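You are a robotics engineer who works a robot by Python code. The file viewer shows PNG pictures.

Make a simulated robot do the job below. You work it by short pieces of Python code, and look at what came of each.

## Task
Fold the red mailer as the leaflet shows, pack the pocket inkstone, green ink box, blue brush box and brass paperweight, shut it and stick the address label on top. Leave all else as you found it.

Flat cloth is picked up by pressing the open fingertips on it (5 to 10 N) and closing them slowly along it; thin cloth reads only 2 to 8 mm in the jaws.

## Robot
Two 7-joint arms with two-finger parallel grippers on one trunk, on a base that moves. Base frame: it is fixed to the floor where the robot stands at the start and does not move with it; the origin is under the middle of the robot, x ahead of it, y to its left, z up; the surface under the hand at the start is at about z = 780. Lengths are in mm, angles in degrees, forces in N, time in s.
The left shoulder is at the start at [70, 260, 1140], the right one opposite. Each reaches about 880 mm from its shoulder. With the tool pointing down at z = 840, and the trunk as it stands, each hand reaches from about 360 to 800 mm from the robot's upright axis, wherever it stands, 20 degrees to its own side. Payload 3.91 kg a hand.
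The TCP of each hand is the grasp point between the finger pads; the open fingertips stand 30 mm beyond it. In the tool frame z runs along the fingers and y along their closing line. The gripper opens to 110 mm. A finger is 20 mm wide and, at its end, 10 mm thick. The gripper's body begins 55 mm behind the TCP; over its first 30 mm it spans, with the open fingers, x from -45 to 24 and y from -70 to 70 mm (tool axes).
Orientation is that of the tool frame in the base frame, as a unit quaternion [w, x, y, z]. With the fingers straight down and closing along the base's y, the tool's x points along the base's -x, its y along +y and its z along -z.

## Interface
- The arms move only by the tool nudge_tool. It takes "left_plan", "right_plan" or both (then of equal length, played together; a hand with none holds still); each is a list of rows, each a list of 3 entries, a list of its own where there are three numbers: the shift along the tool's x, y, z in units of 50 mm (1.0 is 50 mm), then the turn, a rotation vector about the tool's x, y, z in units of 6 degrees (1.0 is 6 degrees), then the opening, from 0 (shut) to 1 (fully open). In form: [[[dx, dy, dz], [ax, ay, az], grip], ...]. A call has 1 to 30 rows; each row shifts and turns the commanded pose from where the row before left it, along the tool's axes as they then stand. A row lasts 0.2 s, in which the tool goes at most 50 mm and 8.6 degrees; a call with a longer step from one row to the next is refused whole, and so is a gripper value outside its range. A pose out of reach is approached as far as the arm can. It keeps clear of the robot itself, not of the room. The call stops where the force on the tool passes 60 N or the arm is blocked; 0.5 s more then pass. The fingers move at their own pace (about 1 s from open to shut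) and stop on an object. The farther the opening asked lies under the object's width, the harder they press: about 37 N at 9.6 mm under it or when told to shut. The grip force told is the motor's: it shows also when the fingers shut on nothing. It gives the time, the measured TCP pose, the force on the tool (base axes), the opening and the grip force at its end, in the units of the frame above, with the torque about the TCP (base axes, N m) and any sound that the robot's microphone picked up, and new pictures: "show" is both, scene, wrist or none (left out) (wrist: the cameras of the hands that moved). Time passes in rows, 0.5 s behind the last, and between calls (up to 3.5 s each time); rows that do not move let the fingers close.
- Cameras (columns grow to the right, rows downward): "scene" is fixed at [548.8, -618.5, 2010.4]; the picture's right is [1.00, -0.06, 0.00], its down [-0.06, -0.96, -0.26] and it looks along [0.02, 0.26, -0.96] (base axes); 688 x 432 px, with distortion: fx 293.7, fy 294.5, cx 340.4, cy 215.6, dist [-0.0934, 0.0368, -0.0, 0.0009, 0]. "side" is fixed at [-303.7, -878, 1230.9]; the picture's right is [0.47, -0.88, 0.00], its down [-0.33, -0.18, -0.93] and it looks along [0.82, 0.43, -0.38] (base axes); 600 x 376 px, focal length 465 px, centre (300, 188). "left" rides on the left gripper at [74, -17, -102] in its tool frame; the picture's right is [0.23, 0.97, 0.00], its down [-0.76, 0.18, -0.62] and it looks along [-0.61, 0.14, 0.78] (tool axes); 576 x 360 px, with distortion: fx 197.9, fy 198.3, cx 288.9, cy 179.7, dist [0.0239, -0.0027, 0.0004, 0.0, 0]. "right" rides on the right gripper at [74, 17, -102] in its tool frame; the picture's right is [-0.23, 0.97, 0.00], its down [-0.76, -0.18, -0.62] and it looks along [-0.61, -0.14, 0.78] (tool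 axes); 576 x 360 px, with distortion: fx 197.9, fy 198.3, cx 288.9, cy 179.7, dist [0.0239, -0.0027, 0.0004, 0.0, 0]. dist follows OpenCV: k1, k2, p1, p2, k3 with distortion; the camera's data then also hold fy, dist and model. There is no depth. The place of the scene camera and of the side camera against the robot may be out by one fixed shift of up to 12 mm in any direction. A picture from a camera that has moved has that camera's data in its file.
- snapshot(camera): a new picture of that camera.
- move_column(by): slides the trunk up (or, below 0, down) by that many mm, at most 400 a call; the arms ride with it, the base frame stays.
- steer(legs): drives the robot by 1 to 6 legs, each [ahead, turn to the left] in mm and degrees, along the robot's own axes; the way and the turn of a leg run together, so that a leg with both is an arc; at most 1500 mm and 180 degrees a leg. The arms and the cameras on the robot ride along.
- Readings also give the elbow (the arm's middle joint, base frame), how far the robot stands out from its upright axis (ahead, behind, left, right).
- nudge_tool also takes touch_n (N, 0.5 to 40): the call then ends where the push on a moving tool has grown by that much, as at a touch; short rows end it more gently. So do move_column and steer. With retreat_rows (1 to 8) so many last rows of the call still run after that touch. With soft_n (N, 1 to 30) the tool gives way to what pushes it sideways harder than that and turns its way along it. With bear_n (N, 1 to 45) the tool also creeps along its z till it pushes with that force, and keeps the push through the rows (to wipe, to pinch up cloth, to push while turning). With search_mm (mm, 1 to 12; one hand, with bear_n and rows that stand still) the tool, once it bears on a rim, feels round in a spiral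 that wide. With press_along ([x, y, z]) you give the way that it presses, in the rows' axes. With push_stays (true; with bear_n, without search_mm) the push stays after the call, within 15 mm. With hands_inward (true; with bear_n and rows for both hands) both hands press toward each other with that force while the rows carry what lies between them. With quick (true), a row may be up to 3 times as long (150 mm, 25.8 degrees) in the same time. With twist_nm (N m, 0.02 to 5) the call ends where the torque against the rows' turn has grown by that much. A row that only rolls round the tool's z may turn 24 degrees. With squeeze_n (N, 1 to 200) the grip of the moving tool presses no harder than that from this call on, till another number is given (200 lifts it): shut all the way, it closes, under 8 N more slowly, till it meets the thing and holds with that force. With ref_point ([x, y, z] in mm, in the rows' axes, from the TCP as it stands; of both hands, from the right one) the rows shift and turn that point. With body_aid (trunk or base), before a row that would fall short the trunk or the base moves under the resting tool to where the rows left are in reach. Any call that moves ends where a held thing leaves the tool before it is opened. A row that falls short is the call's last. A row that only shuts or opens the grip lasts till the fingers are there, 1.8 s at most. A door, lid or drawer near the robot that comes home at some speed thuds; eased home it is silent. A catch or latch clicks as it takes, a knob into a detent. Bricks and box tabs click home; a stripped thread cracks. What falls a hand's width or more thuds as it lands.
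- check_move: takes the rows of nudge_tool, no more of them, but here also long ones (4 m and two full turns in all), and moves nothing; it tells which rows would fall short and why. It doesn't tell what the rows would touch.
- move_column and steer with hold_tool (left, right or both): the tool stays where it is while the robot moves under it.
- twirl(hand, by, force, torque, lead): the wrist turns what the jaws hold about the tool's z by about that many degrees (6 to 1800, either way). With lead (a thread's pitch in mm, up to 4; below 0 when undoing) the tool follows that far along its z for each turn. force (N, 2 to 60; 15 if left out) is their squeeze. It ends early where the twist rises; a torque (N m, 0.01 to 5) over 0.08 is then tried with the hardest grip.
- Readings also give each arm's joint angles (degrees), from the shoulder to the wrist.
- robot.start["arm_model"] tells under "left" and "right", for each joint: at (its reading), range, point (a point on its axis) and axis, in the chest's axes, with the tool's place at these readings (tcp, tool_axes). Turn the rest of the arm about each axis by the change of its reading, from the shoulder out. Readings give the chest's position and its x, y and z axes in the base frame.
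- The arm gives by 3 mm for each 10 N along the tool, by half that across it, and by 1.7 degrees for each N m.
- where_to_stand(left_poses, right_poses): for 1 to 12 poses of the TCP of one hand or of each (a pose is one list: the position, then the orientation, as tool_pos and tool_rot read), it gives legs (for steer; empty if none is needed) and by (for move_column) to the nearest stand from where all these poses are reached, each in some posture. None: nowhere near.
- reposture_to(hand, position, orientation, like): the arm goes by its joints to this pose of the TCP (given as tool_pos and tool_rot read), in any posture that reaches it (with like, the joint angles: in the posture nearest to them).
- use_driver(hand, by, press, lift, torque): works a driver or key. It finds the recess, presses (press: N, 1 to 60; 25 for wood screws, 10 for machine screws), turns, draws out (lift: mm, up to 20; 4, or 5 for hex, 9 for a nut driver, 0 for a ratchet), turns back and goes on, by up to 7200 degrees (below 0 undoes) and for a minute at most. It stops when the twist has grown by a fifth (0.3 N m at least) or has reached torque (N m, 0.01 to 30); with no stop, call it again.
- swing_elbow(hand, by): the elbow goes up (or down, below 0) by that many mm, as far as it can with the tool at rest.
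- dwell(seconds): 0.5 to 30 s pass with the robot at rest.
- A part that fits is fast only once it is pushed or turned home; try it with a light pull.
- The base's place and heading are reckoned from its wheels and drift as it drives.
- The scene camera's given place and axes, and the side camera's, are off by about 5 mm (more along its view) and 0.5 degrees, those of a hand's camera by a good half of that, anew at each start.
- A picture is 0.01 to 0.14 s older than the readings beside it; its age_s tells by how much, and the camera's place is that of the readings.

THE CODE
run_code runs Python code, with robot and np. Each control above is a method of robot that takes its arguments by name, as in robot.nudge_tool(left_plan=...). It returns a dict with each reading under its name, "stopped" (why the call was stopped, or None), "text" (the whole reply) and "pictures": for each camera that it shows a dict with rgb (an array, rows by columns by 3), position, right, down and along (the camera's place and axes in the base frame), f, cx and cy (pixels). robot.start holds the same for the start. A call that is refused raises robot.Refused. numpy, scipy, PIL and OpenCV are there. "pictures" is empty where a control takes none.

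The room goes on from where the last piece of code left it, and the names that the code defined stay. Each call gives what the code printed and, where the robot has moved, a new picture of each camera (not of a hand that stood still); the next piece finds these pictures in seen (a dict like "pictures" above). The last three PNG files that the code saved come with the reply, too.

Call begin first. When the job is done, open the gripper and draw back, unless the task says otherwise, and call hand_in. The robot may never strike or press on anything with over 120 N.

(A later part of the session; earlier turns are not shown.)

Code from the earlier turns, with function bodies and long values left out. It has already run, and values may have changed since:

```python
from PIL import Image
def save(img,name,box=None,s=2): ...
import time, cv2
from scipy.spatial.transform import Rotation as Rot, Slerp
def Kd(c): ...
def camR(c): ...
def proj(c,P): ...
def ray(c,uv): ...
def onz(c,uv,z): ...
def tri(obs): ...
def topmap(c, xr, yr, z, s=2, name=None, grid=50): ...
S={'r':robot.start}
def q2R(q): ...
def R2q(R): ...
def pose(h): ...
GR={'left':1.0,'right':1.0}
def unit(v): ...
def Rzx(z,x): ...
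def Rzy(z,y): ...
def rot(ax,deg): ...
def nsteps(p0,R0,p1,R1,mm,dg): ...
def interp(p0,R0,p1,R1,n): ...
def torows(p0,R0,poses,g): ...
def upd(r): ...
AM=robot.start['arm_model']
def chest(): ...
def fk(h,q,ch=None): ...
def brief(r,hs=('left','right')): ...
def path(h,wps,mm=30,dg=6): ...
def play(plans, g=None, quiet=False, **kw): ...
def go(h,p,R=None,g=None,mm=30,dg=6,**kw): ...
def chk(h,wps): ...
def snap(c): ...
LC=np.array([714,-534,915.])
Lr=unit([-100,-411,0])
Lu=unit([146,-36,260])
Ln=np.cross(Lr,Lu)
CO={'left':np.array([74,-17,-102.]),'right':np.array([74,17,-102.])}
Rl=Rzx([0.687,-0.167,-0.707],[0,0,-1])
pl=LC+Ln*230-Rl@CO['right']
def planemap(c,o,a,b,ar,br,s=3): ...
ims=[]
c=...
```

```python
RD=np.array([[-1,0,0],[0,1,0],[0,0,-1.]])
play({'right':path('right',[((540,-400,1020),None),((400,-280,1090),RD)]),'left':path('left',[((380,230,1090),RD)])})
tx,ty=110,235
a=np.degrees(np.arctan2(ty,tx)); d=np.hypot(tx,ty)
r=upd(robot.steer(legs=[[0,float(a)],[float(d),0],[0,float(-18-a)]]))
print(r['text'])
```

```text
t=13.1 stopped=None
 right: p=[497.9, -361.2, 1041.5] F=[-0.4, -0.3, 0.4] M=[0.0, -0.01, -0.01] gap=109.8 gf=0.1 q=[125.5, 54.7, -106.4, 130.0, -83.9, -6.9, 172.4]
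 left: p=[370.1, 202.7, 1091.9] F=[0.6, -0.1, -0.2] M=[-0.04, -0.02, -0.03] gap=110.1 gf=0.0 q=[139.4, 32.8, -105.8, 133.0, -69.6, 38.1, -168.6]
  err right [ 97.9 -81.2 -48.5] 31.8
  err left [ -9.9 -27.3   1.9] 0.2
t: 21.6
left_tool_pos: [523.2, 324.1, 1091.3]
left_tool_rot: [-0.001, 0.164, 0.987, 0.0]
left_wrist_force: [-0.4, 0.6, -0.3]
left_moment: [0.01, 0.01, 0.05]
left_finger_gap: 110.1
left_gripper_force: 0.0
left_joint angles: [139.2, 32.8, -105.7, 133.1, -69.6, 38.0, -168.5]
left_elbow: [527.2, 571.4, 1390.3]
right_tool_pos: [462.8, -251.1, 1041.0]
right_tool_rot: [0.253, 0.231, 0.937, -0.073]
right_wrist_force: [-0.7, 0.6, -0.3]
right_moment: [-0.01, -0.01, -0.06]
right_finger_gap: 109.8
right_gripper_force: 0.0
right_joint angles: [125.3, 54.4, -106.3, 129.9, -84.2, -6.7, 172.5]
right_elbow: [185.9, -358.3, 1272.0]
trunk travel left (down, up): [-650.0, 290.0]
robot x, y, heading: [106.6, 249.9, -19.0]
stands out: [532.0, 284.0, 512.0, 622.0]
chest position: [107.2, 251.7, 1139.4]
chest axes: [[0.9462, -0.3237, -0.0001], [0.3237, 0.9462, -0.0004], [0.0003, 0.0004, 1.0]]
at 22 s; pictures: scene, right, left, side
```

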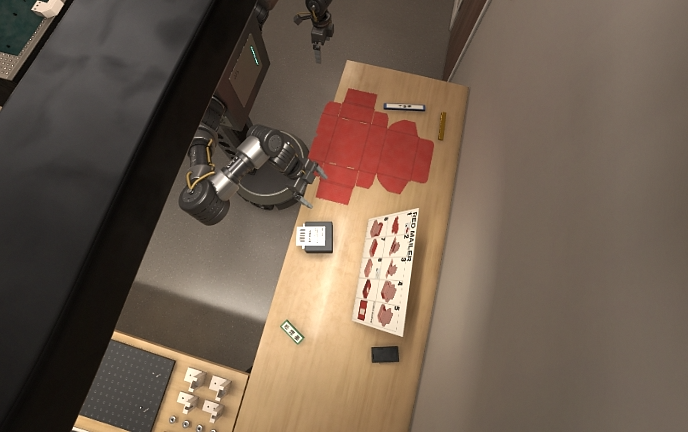

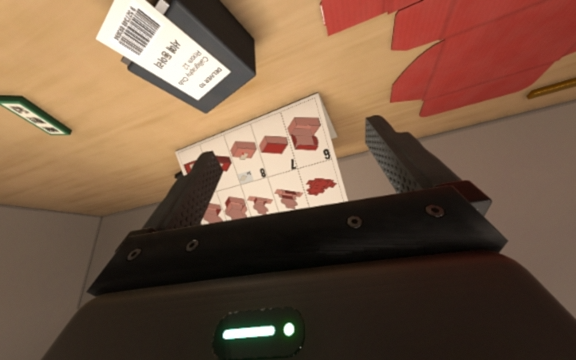

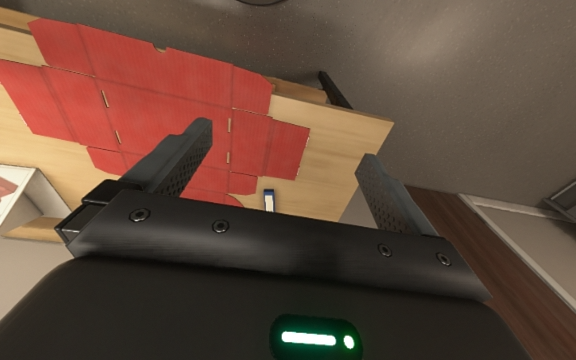

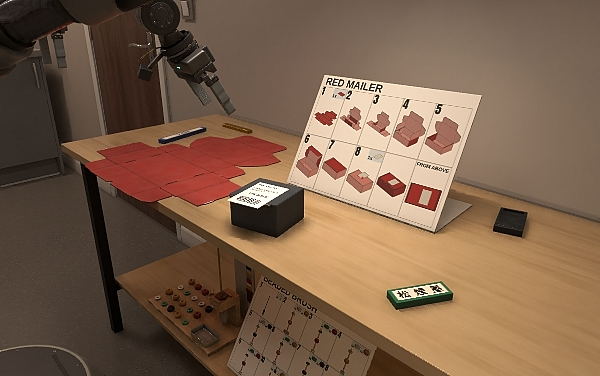

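```python
from scipy.optimize import least_squares
class Arm:
    def __init__(s,h):
        I=(np.zeros(3),np.eye(3))
        s.tcp,s.R,s.pts,s.ax=fk(h,[0]*7,I); s.ax=s.ax/np.linalg.norm(s.ax,axis=1,keepdims=True)
        s.rng=np.array(AM[h]['range'],float); s.h=h
        s.K=[np.array([[0,-a[2],a[1]],[a[2],0,-a[0]],[-a[1],a[0],0]]) for a in s.ax]; s.K2=[k@k for k in s.K]
    def f(s,q):
        R=np.eye(3);t=np.zeros(3);pts=np.zeros((7,3));ax=np.zeros((7,3))
        for i in range(7):
            pts[i]=R@s.pts[i]+t; ax[i]=R@s.ax[i]
            a=np.radians(q[i]); Q=np.eye(3)+np.sin(a)*s.K[i]+(1-np.cos(a))*s.K2[i]
            t=t+R@(s.pts[i]-Q@s.pts[i]); R=R@Q
        return R@s.tcp+t,R@s.R,pts,ax
    def ik(s,p,R,q0,it=120,center=True):
        q=np.array(q0,float); lo,hi=s.rng.T
        for k in range(it):
            pp,RR,pts,ax=s.f(q)
            e=np.r_[(p-pp)/300,Rot.from_matrix(R@RR.T).as_rotvec()]
            J=np.r_[np.cross(ax,pp-pts).T/300,ax.T]
            Ji=J.T@np.linalg.inv(J@J.T+1e-4*np.eye(6))
            dq=Ji@e
            if center and k<it-8:
                g=np.exp(-(q-lo)/12)-np.exp(-(hi-q)/12)
                n=np.linalg.svd(J)[2][-1]; dq=dq+n*np.clip(n@g*0.6,-0.08,0.08)
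            m=np.abs(dq).max()
            if m>0.3: dq*=0.3/m
            q=np.clip(q+np.degrees(dq),lo,hi)
            if m<2e-4: break
        pp,RR,pts,ax=s.f(q)
        err=np.linalg.norm(p-pp)+3*np.degrees(Rot.from_matrix(R@RR.T).magnitude())
        return q,err,min((q-lo).min(),(hi-q).min()),pts
ARM={h:Arm(h) for h in ['left','right']}
def ikw(h,p,R,q0=None,dz=0,it=80,ch=None):
    cp,cR=chest() if ch is None else ch; cp=cp+[0,0,dz]
    if q0 is None: q0=S['r'][h+'_joint angles']
    q,e,m,pts=ARM[h].ik(cR.T@(np.asarray(p,float)-cp),cR.T@R,q0,it)
    return q,e,m,pts@cR.T+cp
SEEDS=[[60,20,-20,90,0,-60,0],[100,50,-100,100,-60,0,0],[40,50,-50,90,-30,-60,0],[90,30,-60,100,-50,-30,120],[90,30,-60,100,-50,-30,-120],[20,20,0,110,0,-30,0]]
def ikbest(h,p,R,dz=0,ch=None):
    best=None
    for s0 in SEEDS:
        q,e,m,pts=ikw(h,p,R,s0,dz,60,ch)
        sc=m if e<1.5 else -e
        if best is None or sc>best[0]: best=(sc,q,pts)
    return best
# box frame (provisional)
BF={'o':np.array([623,68,780.]),'R':rot([0,0,1],-18.0)}
def W(u,v,z): return BF['o']+BF['R']@np.array([u,v,z],float)
def Wd(u,v,z): return BF['R']@np.array([u,v,z],float)
def B(p): return (np.asarray(p,float)-BF['o'])@BF['R']
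def BR(z,x): return BF['R']@Rzx(z,x)
print(B(chest()[0]))
t0=time.time()
for dz in [-100,0,100]:
  for nm,p,R in [('c far',W(0,0,40),BR([0,0,-1],[1,0,0])),('c out',W(0,0,40),BR([0,0,-1],[0,1,0])),('c near',W(0,0,40),BR([0,0,-1],[-1,0,0])),('c in',W(0,0,40),BR([0,0,-1],[0,-1,0])),('front',W(-150,0,10),BR([1,0,-0.3],[0,0,1])),('side',W(0,290,10),BR([0,-1,-1],[0,0,1])),('lid',W(230,150,20),BR([0,-1,-1],[0,0,1]))]:
    sc,q,pts=ikbest('left',p,R,dz); print(dz,nm,round(sc),np.round(q),np.round(B(pts[3])))
print(time.time()-t0)
```

```text
[-547.32137297   15.31811634  359.4       ]
-100 c far 16 [ 112.   -7. -121.   79.  -61.   28.   -2.] [-123.  198.  385.]
-100 c out 16 [ 112.   -7. -121.   79.  -61.   28.   88.] [-123.  198.  385.]
-100 c near 3 [ 121.  -12. -139.   83.  -37.   35. -169.] [-149.  169.  427.]
-100 c in 16 [ 112.   -7. -121.   79.  -61.   28.  -92.] [-123.  198.  385.]
-100 front 0 [-13. -23. -62. 127.  70. -18. 123.] [-538.  105.  -74.]
-100 side 40 [  93.   55. -106.   93.  -44.   34. -131.] [-229.  565.  264.]
-100 lid -25 [ 76.  -5.  46.  19.  -0. -95.  83.] [-101.  261.  186.]
0 c far 16 [  99.   -7. -120.   74.  -62.   17.   -6.] [-104.  195.  400.]
0 c out 16 [  99.   -7. -120.   74.  -62.   17.   84.] [-104.  195.  400.]
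0 c near 5 [  92.   -5. -107.   70.  -74.    8.  167.] [-100.  206.  365.]
0 c in 16 [  99.   -7. -120.   74.  -62.   17.  -96.] [-104.  195.  400.]
0 front 10 [-15. -13. -57. 112.  61. -13. 147.] [-550.  164.    4.]
0 side 34 [  81.   52. -108.   85.  -37.   32. -138.] [-215.  549.  311.]
0 lid -48 [  75.    3. -132.    4.    0.   77. -102.] [-113.  265.  240.]
100 c far 14 [  84.   -9. -118.   61.  -63.    7.  -16.] [-108.  185.  407.]
100 c out 14 [  84.   -9. -118.   61.  -63.    7.   74.] [-108.  185.  407.]
100 c near 13 [  79.   -7. -107.   58.  -71.   -1.  157.] [-111.  192.  382.]
100 c in 14 [  84.   -9. -118.   61.  -63.    8. -106.] [-108.  184.  407.]
100 front 9 [-19. -14. -44.  96.  44.  -1. 162.] [-574.  161.  111.]
100 side 30 [  72.   45. -112.   72.  -27.   35. -142.] [-199.  516.  356.]
100 lid -83 [ 65.  -0.  50.   5.  -0. -77.  72.] [-121.  293.  318.]
2.5733835697174072
at 22 s; pictures: none, as the robot has not moved
```

```python
def repo(h,p,R,like=None):
    if like is None:
        sc,like,_=ikbest(h,p,R); print('margin',round(sc),np.round(like))
    r=upd(robot.reposture_to(hand=h,position=[float(x) for x in p],orientation=R2q(R),like=[float(x) for x in like])); brief(r,(h,)); return r
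RoL=BR([0,0,-1],[0,1,0]); RoR=BR([0,0,-1],[0,-1,0])
repo('left',W(-50,220,220),RoL)
repo('right',W(-50,-200,220),RoR)
r=upd(robot.steer(legs=[[0,1.0],[50,0]])); print(r['text'])
```

```text
margin 21 [ 128.   26. -124.  112.  -63.   26.   83.]
t=27.4 stopped=None
 left: p=[641.7, 292.8, 1000.6] F=[-0.1, 0.1, 0.2] M=[0.0, 0.02, -0.01] gap=110.1 gf=0.0 q=[126.9, 26.3, -122.5, 111.5, -64.4, 25.3, 82.0]
margin 21 [ 127.   25. -124.  110.  -63.   26.   81.]
t=30.4 stopped=None
 right: p=[514.2, -107.5, 999.4] F=[0.2, 0.4, -0.6] M=[-0.01, 0.01, 0.0] gap=109.8 gf=0.0 q=[126.3, 25.4, -122.4, 109.8, -64.7, 25.4, 80.0]
t: 32.4
left_tool_pos: [688.5, 287.2, 1002.0]
left_tool_rot: [0.001, 0.805, 0.594, -0.001]
left_wrist_force: [-0.5, -0.4, 0.6]
left_moment: [-0.03, 0.0, 0.0]
left_finger_gap: 110.1
left_gripper_force: 0.0
left_joint angles: [126.8, 26.3, -122.6, 111.5, -64.3, 25.1, 82.1]
left_elbow: [622.5, 512.3, 1335.6]
right_tool_pos: [566.6, -115.7, 1002.3]
right_tool_rot: [0.001, -0.594, 0.805, -0.001]
right_wrist_force: [-0.4, 0.8, -0.4]
right_moment: [0.01, 0.0, 0.02]
right_finger_gap: 109.8
right_gripper_force: 0.0
right_joint angles: [126.3, 25.4, -122.4, 109.8, -64.7, 25.4, 80.0]
right_elbow: [380.2, -255.3, 1335.4]
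trunk travel left (down, up): [-651.0, 289.0]
robot x, y, heading: [157.0, 236.4, -17.8]
stands out: [569.0, 284.0, 481.0, 474.0]
chest position: [152.8, 236.5, 1141.2]
chest axes: [[0.9518, -0.3066, 0.0024], [0.3066, 0.9518, 0.0001], [-0.0023, 0.0007, 1.0]]
at 32 s; pictures: scene, right, left, side
```

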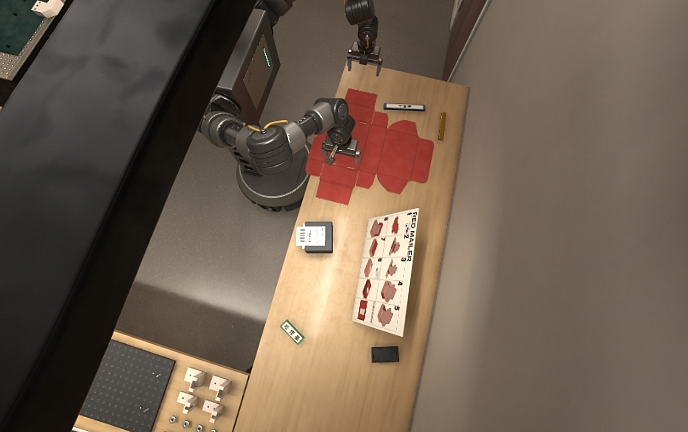

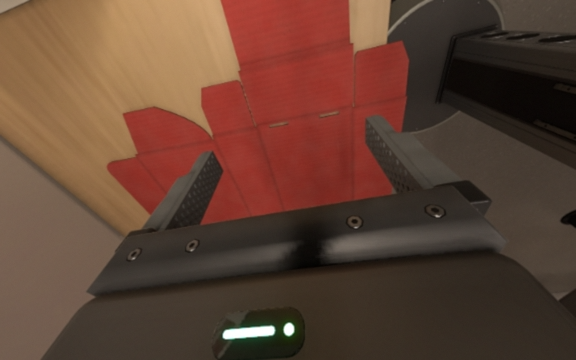

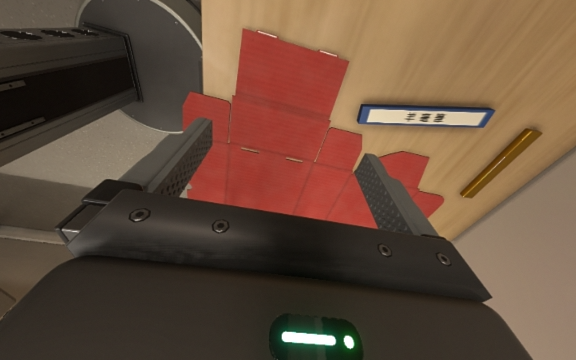

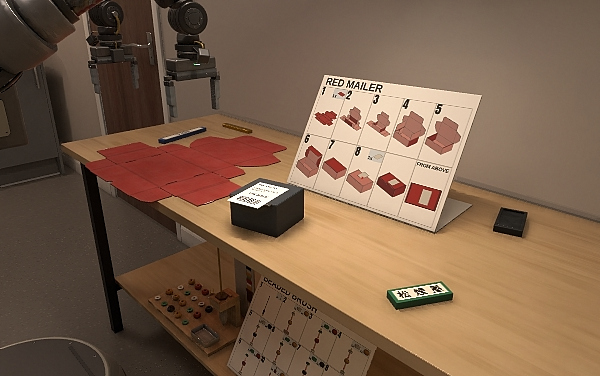

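```python
def bmap(c,ur,vr,z=0,s=3,grid=20,name=None,lab=40):
    im=planemap(c,W(0,0,z),Wd(0,-1,0),Wd(1,0,0),(-vr[1],-vr[0]),ur,s)
    if grid:
        for u in range(int(np.ceil(ur[0]/grid)*grid),int(ur[1])+1,grid):
            r=int(round((ur[1]-u)*s))
            if u%lab==0: cv2.putText(im,str(u),(2,r+4),0,0.4,(0,255,255),1)
            for v in range(int(np.ceil(vr[0]/grid)*grid),int(vr[1])+1,grid):
                q=int(round((vr[1]-v)*s)); cv2.circle(im,(q,r),1,(0,255,255),-1)
        for v in range(int(np.ceil(vr[0]/lab)*lab),int(vr[1])+1,lab):
            q=int(round((vr[1]-v)*s)); cv2.putText(im,str(v),(q-12,12),0,0.4,(0,255,255),1)
    if name: Image.fromarray(im).save(name)
    return im
def go2(pl,Rl,pr,Rr,g=None,mm=30,dg=6,**kw):
    (a,A),(b,Bm)=pose('left'),pose('right')
    Rl=A if Rl is None else Rl; Rr=Bm if Rr is None else Rr
    n=max(nsteps(a,A,pl,Rl,mm,dg),nsteps(b,Bm,pr,Rr,mm,dg))
    return play({'left':interp(a,A,pl,Rl,n),'right':interp(b,Bm,pr,Rr,n)},g,**kw)
go2(W(0,225,130),RoL,W(0,-225,130),RoR)
cL=snap('left');cR=snap('right')
bmap(cL,(-180,200),(40,340),2,3,name='a.png'); bmap(cR,(-180,200),(-340,-40),2,3,name='b.png');
VIEWS=[('left',cL),('right',cR)]
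```

```text
t=34.3 stopped=None
 left: p=[694.6, 281.2, 906.1] F=[0.0, 0.3, -0.2] M=[-0.01, 0.0, 0.03] gap=110.1 gf=0.0 q=[115.8, 24.8, -125.9, 110.3, -59.3, 14.1, 81.5]
 right: p=[551.7, -146.5, 909.3] F=[-0.2, 0.0, -0.2] M=[-0.03, 0.03, 0.01] gap=109.8 gf=0.1 q=[116.4, 29.9, -126.0, 112.1, -61.4, 13.2, 78.4]
  err left [ 2.1 -0.8 -3.9] 0.4
  err right [-1.8 -0.5 -0.7] 0.3
at 34 s; pictures: scene, right, left, side, a.png, b.png
```

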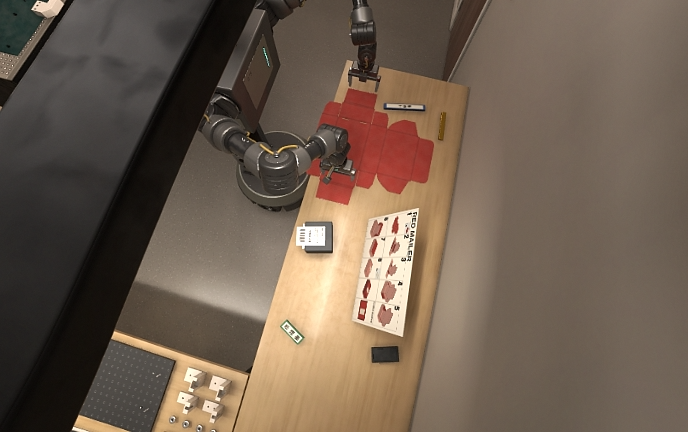

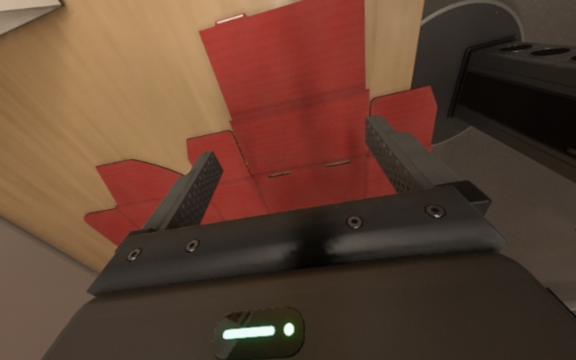

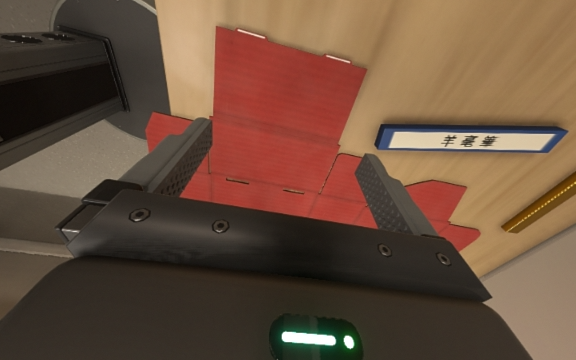

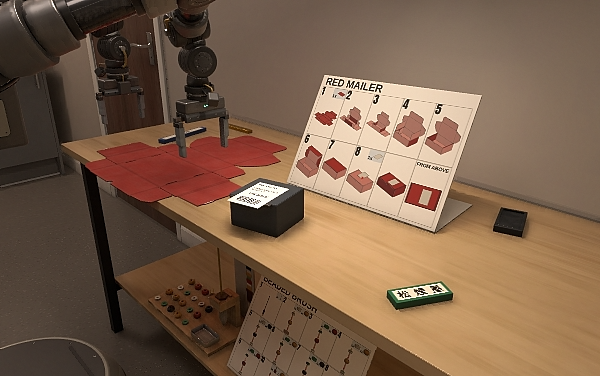

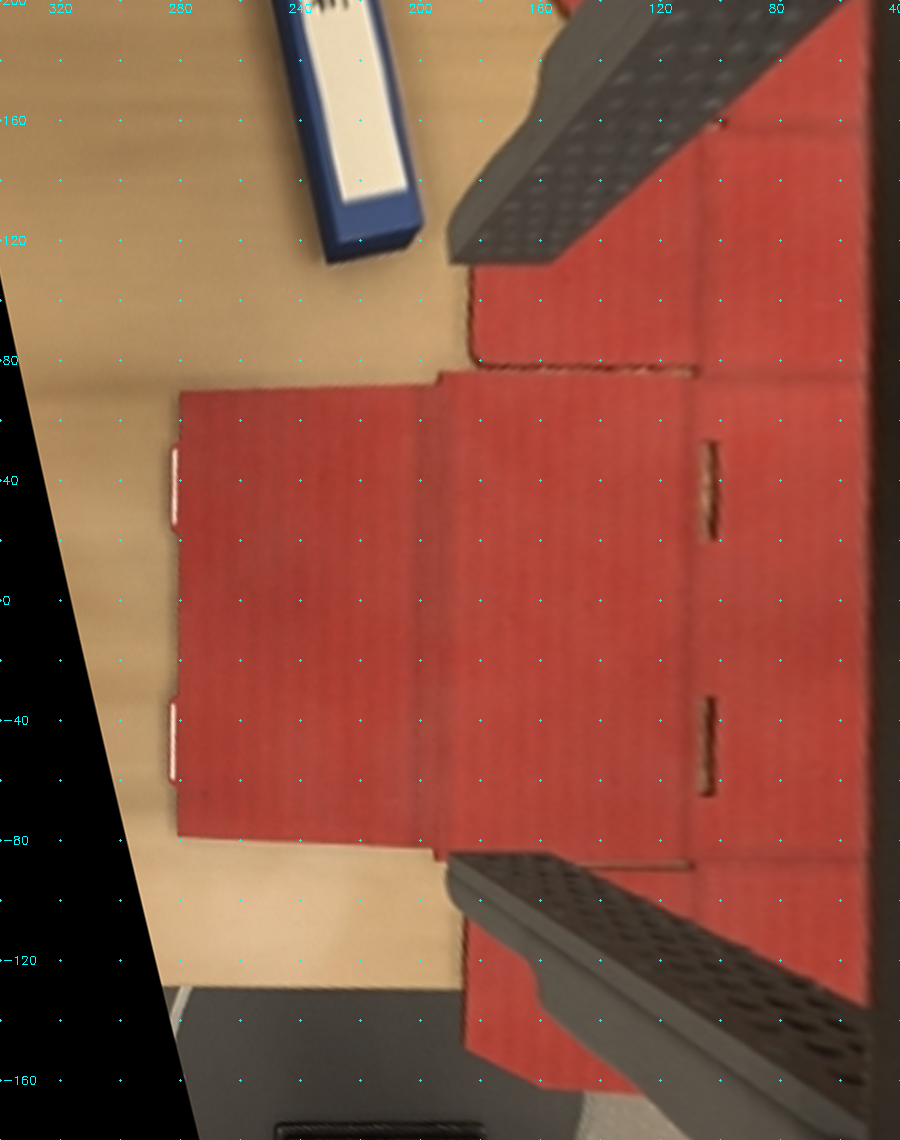

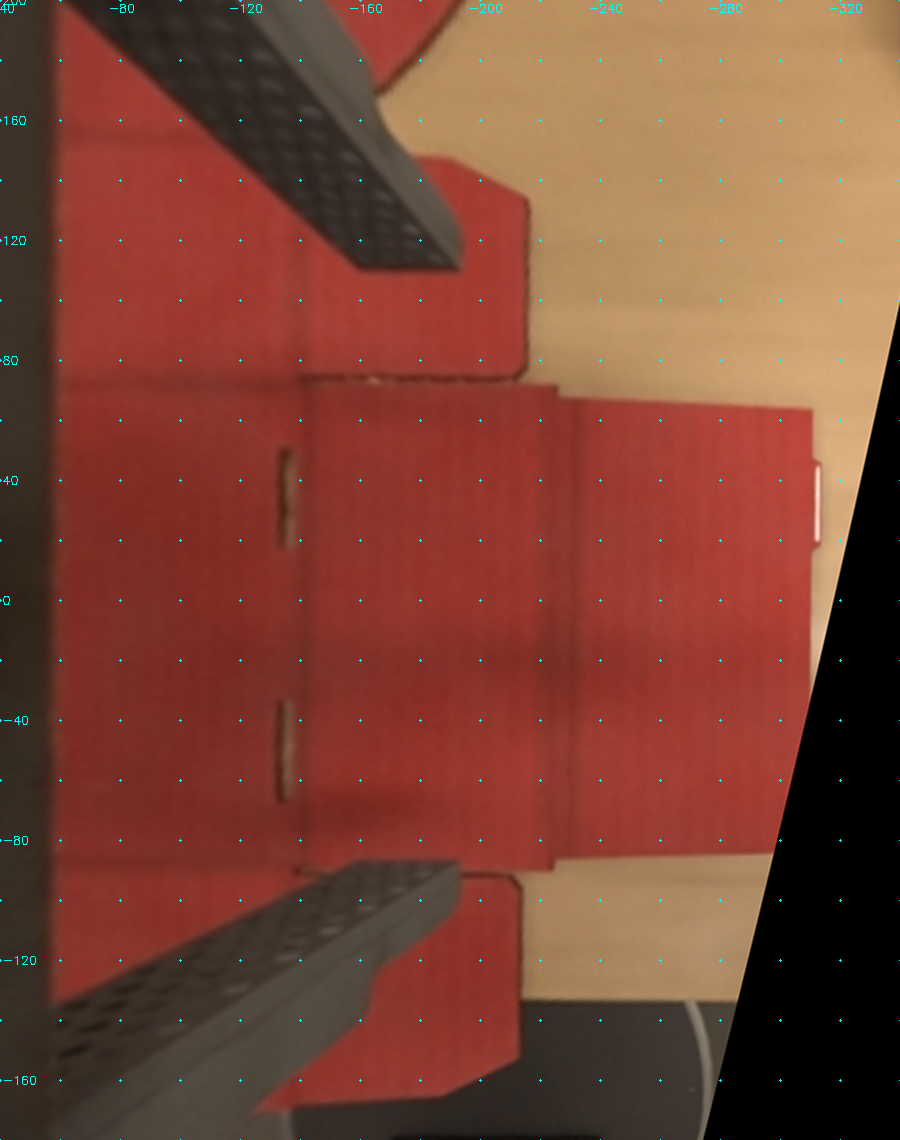

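```python
BF['o']=W(-7,-16,0)
def still(h,n=3,g=None,**kw):
    if g is not None: GR[h]=g
    r=upd(robot.nudge_tool(**{h+'_plan':[[[0,0,0],[0,0,0],float(GR[h])]]*n},**kw)); return r
def st(h):
    p,R=pose(h); r=S['r']
    print(h,'B',np.round(B(p),1),'z',np.round(BF['R'].T@R[:,2],3),'x',np.round(BF['R'].T@R[:,0],3),'F',np.round(BF['R'].T@np.array(r[h+'_wrist_force']),1),'gap',r[h+'_finger_gap'])
st('left'); still('left',3); st('left'); still('left',3); st('left')
go2(W(0,60,60),RoL,W(150,-250,60),RoR,g=0.0)
st('left');st('right')
r=go('left',W(0,60,20),RoL,mm=3,touch_n=2); st('left'); print(r['text'])
```

```text
left B [  9.2 240.9 126.1] z [-0.005 -0.004 -1.   ] x [ 0.002  1.    -0.004] F [-0.1  0.3 -0.2] gap 110.1
left B [  9.3 240.8 126.1] z [-0.005 -0.004 -1.   ] x [ 0.002  1.    -0.004] F [-0.5  0.9 -0.6] gap 110.1
left B [  9.3 240.8 126.1] z [-0.005 -0.004 -1.   ] x [ 0.002  1.    -0.004] F [-0.1 -0.3 -0.5] gap 110.1
t=38.2 stopped=None
 left: p=[626.8, 111.2, 840.8] F=[0.0, 0.1, -0.7] M=[0.0, 0.02, -0.02] gap=0.2 gf=18.6 q=[104.5, -0.8, -120.6, 96.0, -58.1, 11.4, 95.7]
 right: p=[680.2, -226.7, 839.2] F=[-0.6, 0.1, 0.1] M=[0.0, 0.01, 0.01] gap=0.3 gf=28.8 q=[100.1, 20.1, -126.8, 65.7, -62.9, 21.7, 48.0]
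  err left [-3.1 -0.8  0.8] 0.3
  err right [ 3.4  2.5 -0.8] 0.4
left B [-2.7 58.3 60.8] z [-0.002  0.001 -1.   ] x [0.004 1.    0.001] F [-0.   0.1 -0.7] gap 0.2
right B [ 152.5 -246.6   59.2] z [ 0.002 -0.007 -1.   ] x [-0.001 -1.     0.007] F [-0.6 -0.1  0.1] gap 0.3
t=41.0 stopped=stopped in row 12 (left hand): the force on the tool changed by as much as was asked; the commanded pose now lies on the row's line, as far along as the tool got
 left: p=[631.5, 113.4, 812.0] F=[-0.1, -0.4, 0.0] M=[0.02, -0.02, 0.0] gap=0.2 gf=19.5 q=[101.1, -1.1, -122.1, 93.8, -57.3, 9.0, 94.4]
  err left [ 1.6  1.4 12. ] 0.3
left B [ 1.1 61.8 32. ] z [-0.     0.003 -1.   ] x [-0.005  1.     0.003] F [ 0.  -0.4  0. ] gap 0.2
t: 41.0
left_tool_pos: [631.5, 113.4, 812.0]
left_tool_rot: [-0.001, 0.808, 0.59, 0.001]
left_wrist_force: [-0.1, -0.4, 0.0]
left_moment: [0.02, -0.02, 0.0]
left_finger_gap: 0.2
left_gripper_force: 19.5
left_joint angles: [101.1, -1.1, -122.1, 93.8, -57.3, 9.0, 94.4]
left_elbow: [646.3, 315.5, 1199.9]
right_tool_pos: [680.1, -226.9, 838.8]
right_tool_rot: [-0.002, -0.587, 0.809, -0.003]
right_wrist_force: [0.0, -0.3, 0.3]
right_moment: [-0.03, 0.0, 0.03]
right_finger_gap: 0.3
right_gripper_force: 28.5
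right_joint angles: [100.1, 20.1, -126.8, 65.7, -62.9, 21.7, 48.0]
right_elbow: [453.2, -244.2, 1189.0]
left joints allow a turn about the tool's z of: [280.0, -80.0]
trunk travel left (down, up): [-653.0, 287.0]
robot x, y, heading: [157.0, 236.4, -17.8]
stands out: [698.0, 284.0, 327.0, 451.0]
chest position: [155.4, 235.5, 1143.3]
chest axes: [[0.9518, -0.3066, -0.0001], [0.3066, 0.9518, 0.0002], [0.0, -0.0002, 1.0]]
stopped in row 12 (left hand): the force on the tool changed by as much as was asked; the commanded pose now lies on the row's line, as far along as the tool got
at 41 s; pictures: scene, right, left, side
```

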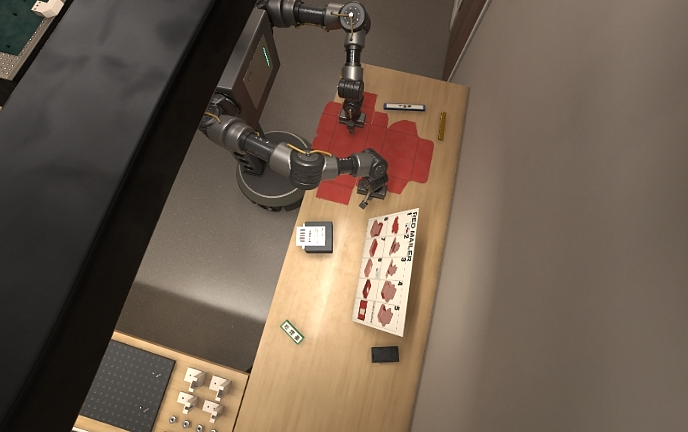

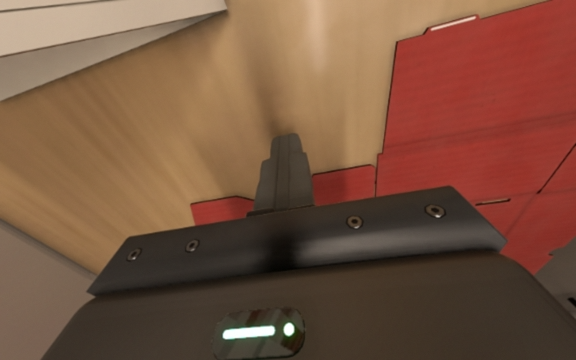

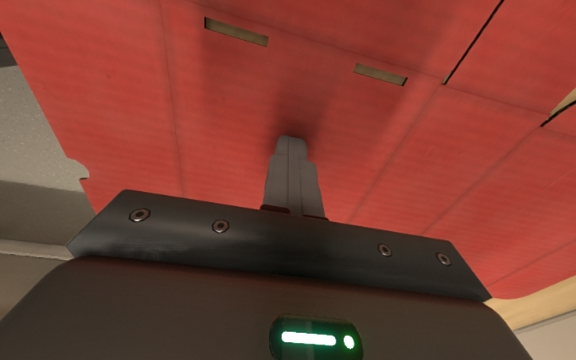

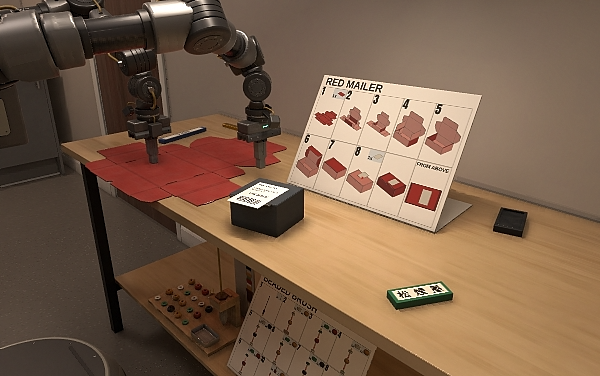

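```python
def rel(h,d,n=1,g=None,hold=0,**kw):
    # shift by d (box axes) from the commanded pose
    if g is not None: GR[h]=g
    p,R=pose(h); t=R.T@Wd(*d)/50/n
    rows=[[[float(x) for x in t],[0,0,0],float(GR[h])]]*n+[[[0,0,0],[0,0,0],float(GR[h])]]*hold
    r=upd(robot.nudge_tool(**{h+'_plan':rows},**kw))
    if r['stopped']: print('STOP',r['stopped'][:100])
    return r
for i in range(3):
    rel('left',(0,0,-1),hold=3); st('left')
rel('right',(0,0,-40),n=14,touch_n=2); st('right')
for i in range(3):
    rel('right',(0,0,-1),hold=3); st('right')
rel('right',(0,0,60),n=3);st('right')
print(S['r'].keys())
```

```text
left B [ 1.3 61.8 32. ] z [-0.     0.003 -1.   ] x [-0.005  1.     0.003] F [-0.3  0.2  0.1] gap 0.2
left B [ 1.3 61.8 32. ] z [ 0.001  0.002 -1.   ] x [-0.005  1.     0.002] F [-0.4 -1.1  2.2] gap 0.2
left B [ 1.3 61.8 32. ] z [ 0.001  0.002 -1.   ] x [-0.005  1.     0.002] F [-0.6 -1.1  5.2] gap 0.2
STOP stopped in row 12 (right hand): the force on the tool changed by as much as was asked; the commanded
right B [ 152.7 -248.    30.2] z [ 0.002 -0.007 -1.   ] x [-0.001 -1.     0.007] F [-0.3  1.5  0.9] gap 0.3
right B [ 152.7 -247.9   30.2] z [ 0.002 -0.007 -1.   ] x [-0.002 -1.     0.007] F [ 0.7 -1.5  3.4] gap 0.3
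right B [ 152.7 -247.9   30.2] z [ 0.002 -0.007 -1.   ] x [-0.002 -1.     0.007] F [-0.5 -1.7  5.8] gap 0.3
right B [ 152.7 -248.    30.1] z [ 0.001 -0.006 -1.   ] x [-0.001 -1.     0.006] F [-1.3 -1.2  6.6] gap 0.3
right B [ 153.5 -245.4   85.3] z [ 0.001 -0.006 -1.   ] x [-0.001 -1.     0.006] F [0.2 0.1 0. ] gap 0.3
dict_keys(['stopped', 'text', 't', 'left_tool_pos', 'left_tool_rot', 'left_wrist_force', 'left_moment', 'left_finger_gap', 'left_gripper_force', 'left_joint angles', 'left_elbow', 'right_tool_pos', 'right_tool_rot', 'right_wrist_force', 'right_moment', 'right_finger_gap', 'right_gripper_force', 'right_joint angles', 'right_elbow', "right joints allow a turn about the tool's z of", 'trunk travel left (down, up)', 'robot x, y, heading', 'stands out', 'chest position', 'chest axes', 'pictures'])
at 50 s; pictures: scene, right, side
```

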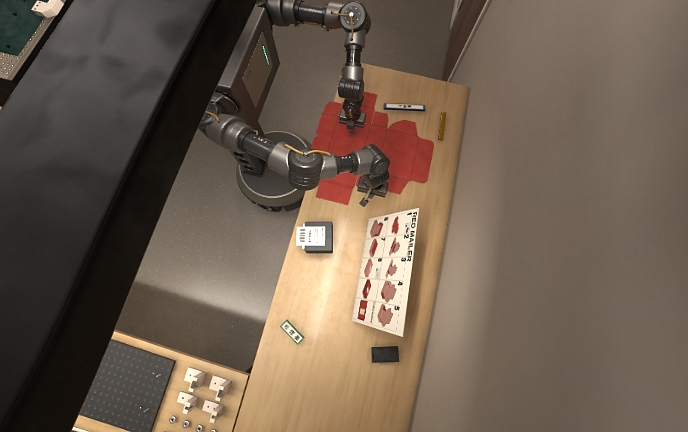

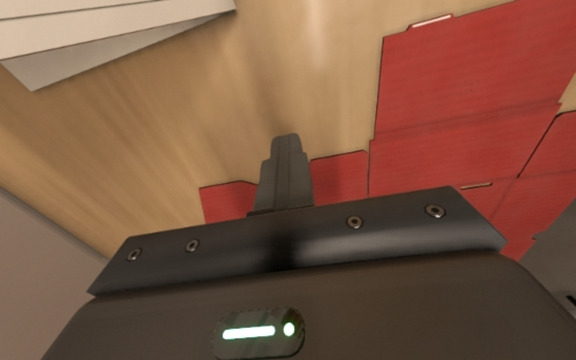

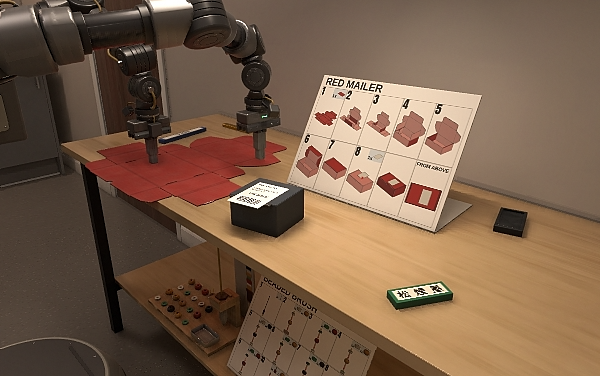

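```python
def tilt(az,el):
    # unit vector pointing down, leaning by el degrees toward azimuth az (0=+u, 90=+v)
    a,e=np.radians(az),np.radians(el); return np.array([np.sin(e)*np.cos(a),np.sin(e)*np.sin(a),-np.cos(e)])
def azv(az): a=np.radians(az); return np.array([np.cos(a),np.sin(a),0])
def TR(az,el,xaz): 
    # lean of el toward az applied to the upright tool whose x has azimuth xaz
    R0=Rzx([0,0,-1],azv(xaz)); ax=np.cross([0,0,-1.],azv(az))
    return BF['R']@rot(ax,el)@R0
def tipto(u,v,z,R,off=(0,0,30)): return W(u,v,z)-R@np.array(off,float)
print(B(chest()[0]))
for az,el,xaz in [(0,45,0),(0,30,0),(0,20,0),(30,45,30),(45,50,45),(60,60,60),(45,50,0)]:
    R=TR(az,el,xaz); out=[]
    for t in [(-150,-60,-25),(-130,-60,45),(-50,-60,50)]:
        sc,q,pts=ikbest('right',tipto(*t,R),R); out.append((round(sc),np.round(q).astype(int).tolist()))
    print(az,el,xaz,out)
```

```text
[-490.6774448    30.62501082  370.4       ]
0 45 0 [(-7, [15, 20, -66, 138, -49, -115, -68]), (-26, [1, 3, -37, 144, -54, -115, -100]), (3, [22, 16, -52, 137, -24, -112, -105])]
0 30 0 [(-66, [91, -23, -142, 140, -84, -43, 92]), (-27, [107, -23, -130, 144, -80, -35, 82]), (11, [109, -7, -129, 133, -68, -33, 48])]
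0 20 0 [(7, [96, -15, -132, 137, -72, -37, 61]), (2, [110, -11, -126, 142, -65, -27, 57]), (16, [109, 2, -124, 128, -63, -21, 32])]
30 45 30 [(1, [54, 31, -106, 143, -46, -90, -52]), (-59, [23, 35, -70, 144, 3, -92, -133]), (3, [97, 14, -128, 141, -56, -67, -4])]
45 50 45 [(4, [8, 44, -63, 140, 0, -58, -145]), (-47, [50, 48, -97, 144, -4, -67, -112]), (6, [66, 46, -96, 138, -26, -53, -85])]
60 60 60 [(11, [11, 52, -62, 133, -8, -29, -143]), (2, [41, 57, -87, 142, -3, -36, -129]), (13, [33, 50, -57, 131, -31, -27, -116])]
45 50 0 [(4, [9, 45, -65, 140, 2, -58, -101]), (-48, [49, 48, -94, 144, -10, -67, -63]), (6, [65, 46, -95, 138, -27, -53, -40])]
at 50 s; pictures: none, as the robot has not moved
```

```python
for dz in [100,180]:
  sc,q,pts=ikbest('left',W(20,20,32),RoL,dz); print('hold',round(sc),np.round(q))
  for az,el,xaz in [(0,45,0),(0,30,0),(30,45,30),(45,50,45),(60,60,60),(90,45,90)]:
    R=TR(az,el,xaz); out=[]
    for t in [(-150,-60,-25),(-130,-60,45),(-50,-60,50)]:
        sc,q,pts=ikbest('right',tipto(*t,R),R,dz); out.append((round(sc),np.round(q).astype(int).tolist()))
    print(dz,az,el,xaz,out)
```

```text
hold 16 [  82.   -7. -117.   69.  -63.    1.   79.]
100 0 45 0 [(10, [50, 16, -122, 121, -18, -105, -42]), (5, [48, 22, -109, 131, -13, -110, -60]), (16, [44, 26, -92, 124, -13, -99, -75])]
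100 0 30 0 [(18, [24, 26, -82, 124, -17, -97, -81]), (8, [7, 16, -50, 132, -27, -107, -103]), (12, [91, -5, -132, 122, -72, -45, 40])]
100 30 45 30 [(5, [65, 2, -142, 124, -74, -94, 16]), (8, [67, 18, -123, 136, -62, -89, -16]), (17, [18, 34, -56, 127, -20, -67, -120])]
100 45 50 45 [(21, [26, 44, -101, 123, 32, -42, -150]), (11, [3, 41, -53, 133, -10, -52, -144]), (19, [20, 41, -56, 125, -24, -47, -125])]
100 60 60 60 [(25, [30, 49, -102, 115, 20, -16, -147]), (18, [9, 49, -58, 126, -12, -24, -145]), (27, [25, 48, -64, 117, -16, -19, -134])]
100 90 45 90 [(31, [44, 46, -90, 113, -29, -11, -140]), (23, [51, 48, -87, 121, -38, -11, -129]), (37, [61, 43, -91, 107, -37, 0, -128])]
hold 14 [  67.   -9. -107.   51.  -66.   -9.   61.]
180 0 45 0 [(18, [46, 10, -123, 104, -46, -97, -11]), (13, [46, 19, -114, 118, -31, -102, -37]), (25, [53, 21, -112, 112, -22, -90, -48])]
180 0 30 0 [(30, [38, 23, -109, 110, -1, -85, -72]), (21, [24, 26, -79, 120, -17, -94, -83]), (26, [17, 19, -54, 112, -30, -89, -93])]
180 30 45 30 [(24, [21, 33, -105, 108, 47, -47, -148]), (17, [26, 35, -105, 121, 52, -56, -155]), (30, [37, 37, -97, 114, 19, -56, -125])]
180 45 50 45 [(28, [24, 39, -104, 106, 32, -31, -144]), (25, [28, 43, -101, 119, 27, -40, -144]), (32, [38, 42, -96, 112, 10, -37, -128])]
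180 60 60 60 [(28, [27, 42, -105, 98, 25, -6, -144]), (28, [32, 47, -102, 112, 18, -14, -144]), (38, [40, 45, -99, 103, 10, -10, -134])]
180 90 45 90 [(28, [46, 40, -107, 98, -14, -4, -144]), (34, [51, 44, -101, 108, -23, -7, -138]), (37, [59, 39, -102, 96, -25, 4, -135])]
at 50 s; pictures: none, as the robot has not moved
```

```python
R=TR(45,25,-90)
print(ikw('right',W(230,-80,130),R)[:3])
go('right',W(230,-80,130),R,g=1.0)
c=snap('right'); VIEWS.append(('right',c))
bmap(c,(120,420),(-220,220),1.8,3,name='a.png');
```

```text
(array([  97.81961576,   13.45137067, -110.56094552,   60.93336183,
        -51.49015882,   12.92786248,   54.47920495]), np.float64(7.058700186251971e-06), np.float64(32.50984117607754))
t=52.3 stopped=None
 right: p=[804.7, -93.3, 910.6] F=[1.2, 0.3, 0.7] M=[-0.04, 0.01, 0.02] gap=109.1 gf=0.1 q=[96.6, 14.1, -107.0, 60.6, -54.1, 11.0, 52.4]
  err right [-0.7 -1.1  0.6] 0.1
at 52 s; pictures: scene, right, side, a.png
```

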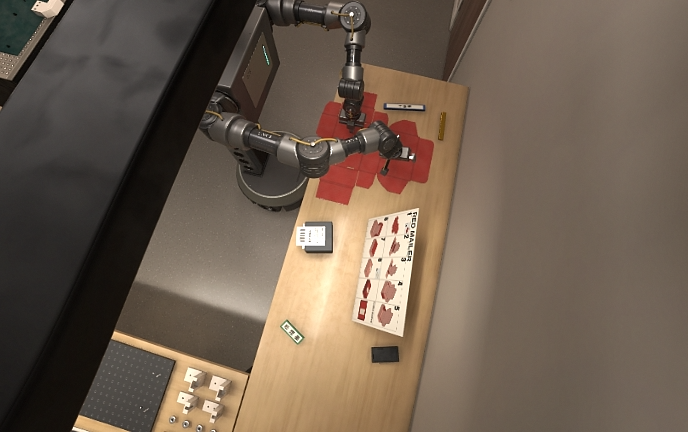

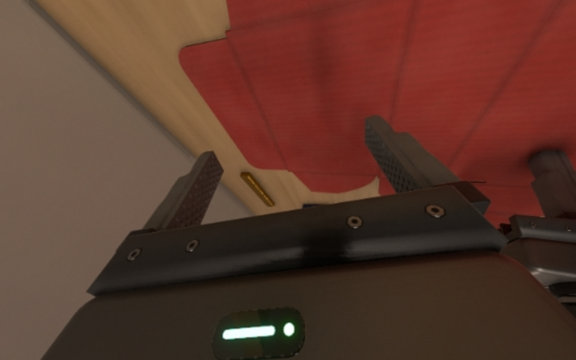

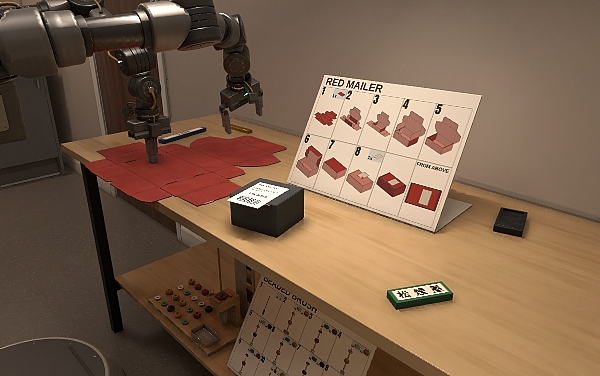

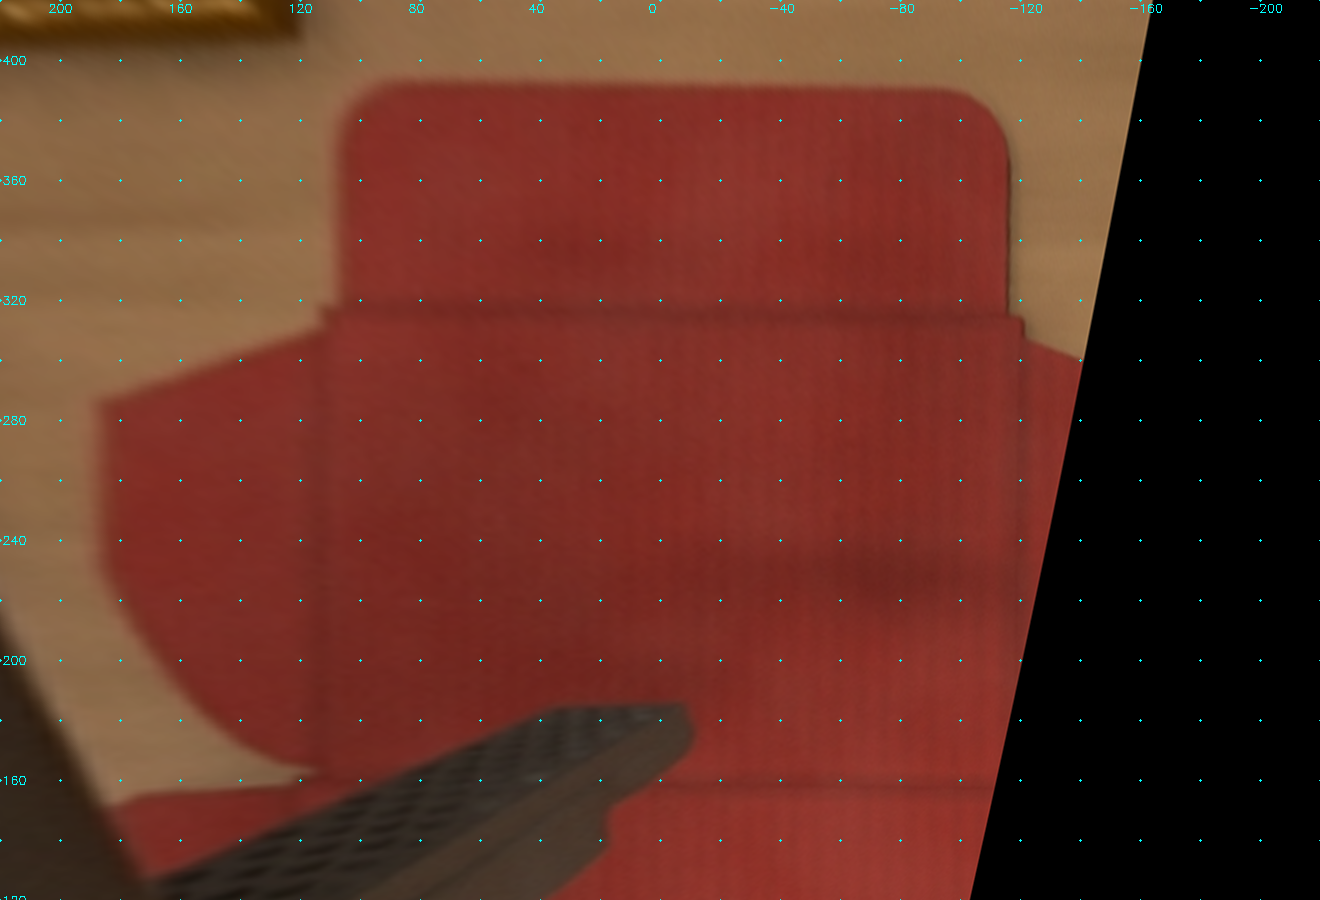

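```python
ANG=dict(F=0,K=0,FL=0,FR=0,KL=0,KR=0,OL=0,OR=0,SL=0,SR=0,IL=0,IR=0,D=0,T=0,DL=0,DR=0)
def T4(R=np.eye(3),t=(0,0,0)):
    M=np.eye(4);M[:3,:3]=R;M[:3,3]=t;return M
def child(M,o,out,ang):
    # child frame: x away from the hinge, y along it, z the inner face's normal
    out=np.array([out[0],out[1],0.]); z=np.array([0,0,1.]); y=np.cross(z,out); a=np.radians(ang)
    x2=out*np.cos(a)+z*np.sin(a); z2=z*np.cos(a)-out*np.sin(a)
    return M@T4(np.c_[x2,y,z2],(o[0],o[1],0))
def boxmodel(A=None,M0=None):
    A={**ANG,**(A or {})}; M=T4(BF['R'],W(0,0,0.9)) if M0 is None else M0; Pn={}
    rect=lambda l,w,w2=None:[(0,-w),(l,-(w2 or w)),(l,(w2 or w)),(0,w)]
    Pn['base']=(M,[(-80,-125.5),(80,-125.5),(80,125.5),(-80,125.5)])
    F=child(M,(-80,0),(-1,0),A['F']); K=child(M,(80,0),(1,0),A['K'])
    Pn['F']=(F,[(0,-123),(80,-123),(80,-12),(70,0),(80,12),(80,123),(0,123)]); Pn['K']=(K,rect(80,123))
    ear=[(0,2.5),(72,2.5),(76,6),(76,62),(50,76),(0,78)]
    for nm,Wl,s in [('FL',F,-1),('FR',F,1),('KL',K,1),('KR',K,-1)]:
        Pn[nm]=(child(Wl,(0,123*s),(0,s),A[nm]),[(a,-s*b) for a,b in ear])
    for sd,s in [('L',1),('R',-1)]:
        O=child(M,(0,125.5*s),(0,s),A['O'+sd]); Sp=child(O,(84,0),(1,0),A['S'+sd]); I=child(Sp,(7,0),(1,0),A['I'+sd])
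        Pn['O'+sd]=(O,rect(84,81)); Pn['S'+sd]=(Sp,rect(7,77)); Pn['I'+sd]=(I,rect(79,77,74))
    D=child(K,(80,0),(1,0),A['D']); Pn['D']=(D,rect(156.5,116.5))
    Pn['T']=(child(D,(156.5,0),(1,0),A['T']),[(0,-111.5),(56,-111.5),(70,-106),(76,-91),(76,91),(70,106),(56,111.5),(0,111.5)])
    df=[(0,3),(15,5),(32,16),(55,42),(74,70),(74,126),(0,149)]
    for nm,s in [('DL',1),('DR',-1)]:
        Pn[nm]=(child(D,(0,116.5*s),(0,s),A[nm]),[(a,-s*b) for a,b in df])
    return Pn
def ppts(Pn,k):
    M,pl=Pn[k]; return np.array([M[:3,:3]@[a,b,0]+M[:3,3] for a,b in pl])
def ppt(k,a,b,c=0,A=None):
    M=boxmodel(A)[k][0]; return M[:3,:3]@np.array([a,b,c],float)+M[:3,3]
def drawpoly(im,c,pts,col,s,off=(0,0),closed=True):
    n=len(pts)
    for i in range(n if closed else n-1):
        seg=np.linspace(pts[i],pts[(i+1)%n],8); uv=proj(c,seg)
        if (uv<-3000).any() or (np.abs(uv)>3000).any(): continue
        cv2.polylines(im,[np.round((((uv-off)+0.5)*s-0.5)*16).astype(np.int32)],False,col,1,cv2.LINE_AA,4)
def ov(c,name=None,A=None,box=None,s=2,keys=None,gain=1.0,extra=None,draw=True):
    im=np.asarray(c['rgb']); off=(0,0)
    if box: im=im[box[1]:box[3],box[0]:box[2]]; off=box[:2]
    im=cv2.resize(np.ascontiguousarray(im),None,fx=s,fy=s,interpolation=cv2.INTER_CUBIC)
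    if gain!=1: im=np.clip(im.astype(float)*gain,0,255).astype(np.uint8)
    if draw:
        Pn=boxmodel(A)
        for k in (keys or Pn): drawpoly(im,c,ppts(Pn,k),(0,255,255),s,np.array(off))
    for pts in (extra or []): drawpoly(im,c,np.array(pts),(255,255,0),s,np.array(off))
    if name: Image.fromarray(im).save(name)
    return im
def fingerlines(h):
    p,R=pose(h); g=S['r'][h+'_finger_gap']/2; out=[]
    for s in (1,-1):
        out.append([p+R@np.array(t) for t in [(-10,s*g,30),(10,s*g,30),(10,s*(g+10),30),(-10,s*(g+10),30)]])
        out.append([p+R@np.array(t) for t in [(-10,s*g,30),(10,s*g,30),(10,s*g,-55),(-10,s*g,-55)]])
    out.append([p+R@np.array(t) for t in [(-45,-70,-55),(24,-70,-55),(24,70,-55),(-45,70,-55)]])
    return out
ov(VIEWS[0][1],'a.png'); ov(seen['right'],'b.png',extra=fingerlines('right')+fingerlines('left'))
ov(seen['side'],'c.png',box=(60,40,330,240),s=5,extra=fingerlines('right')+fingerlines('left'));
```

```text
at 52 s; pictures: a.png, b.png, c.png
```

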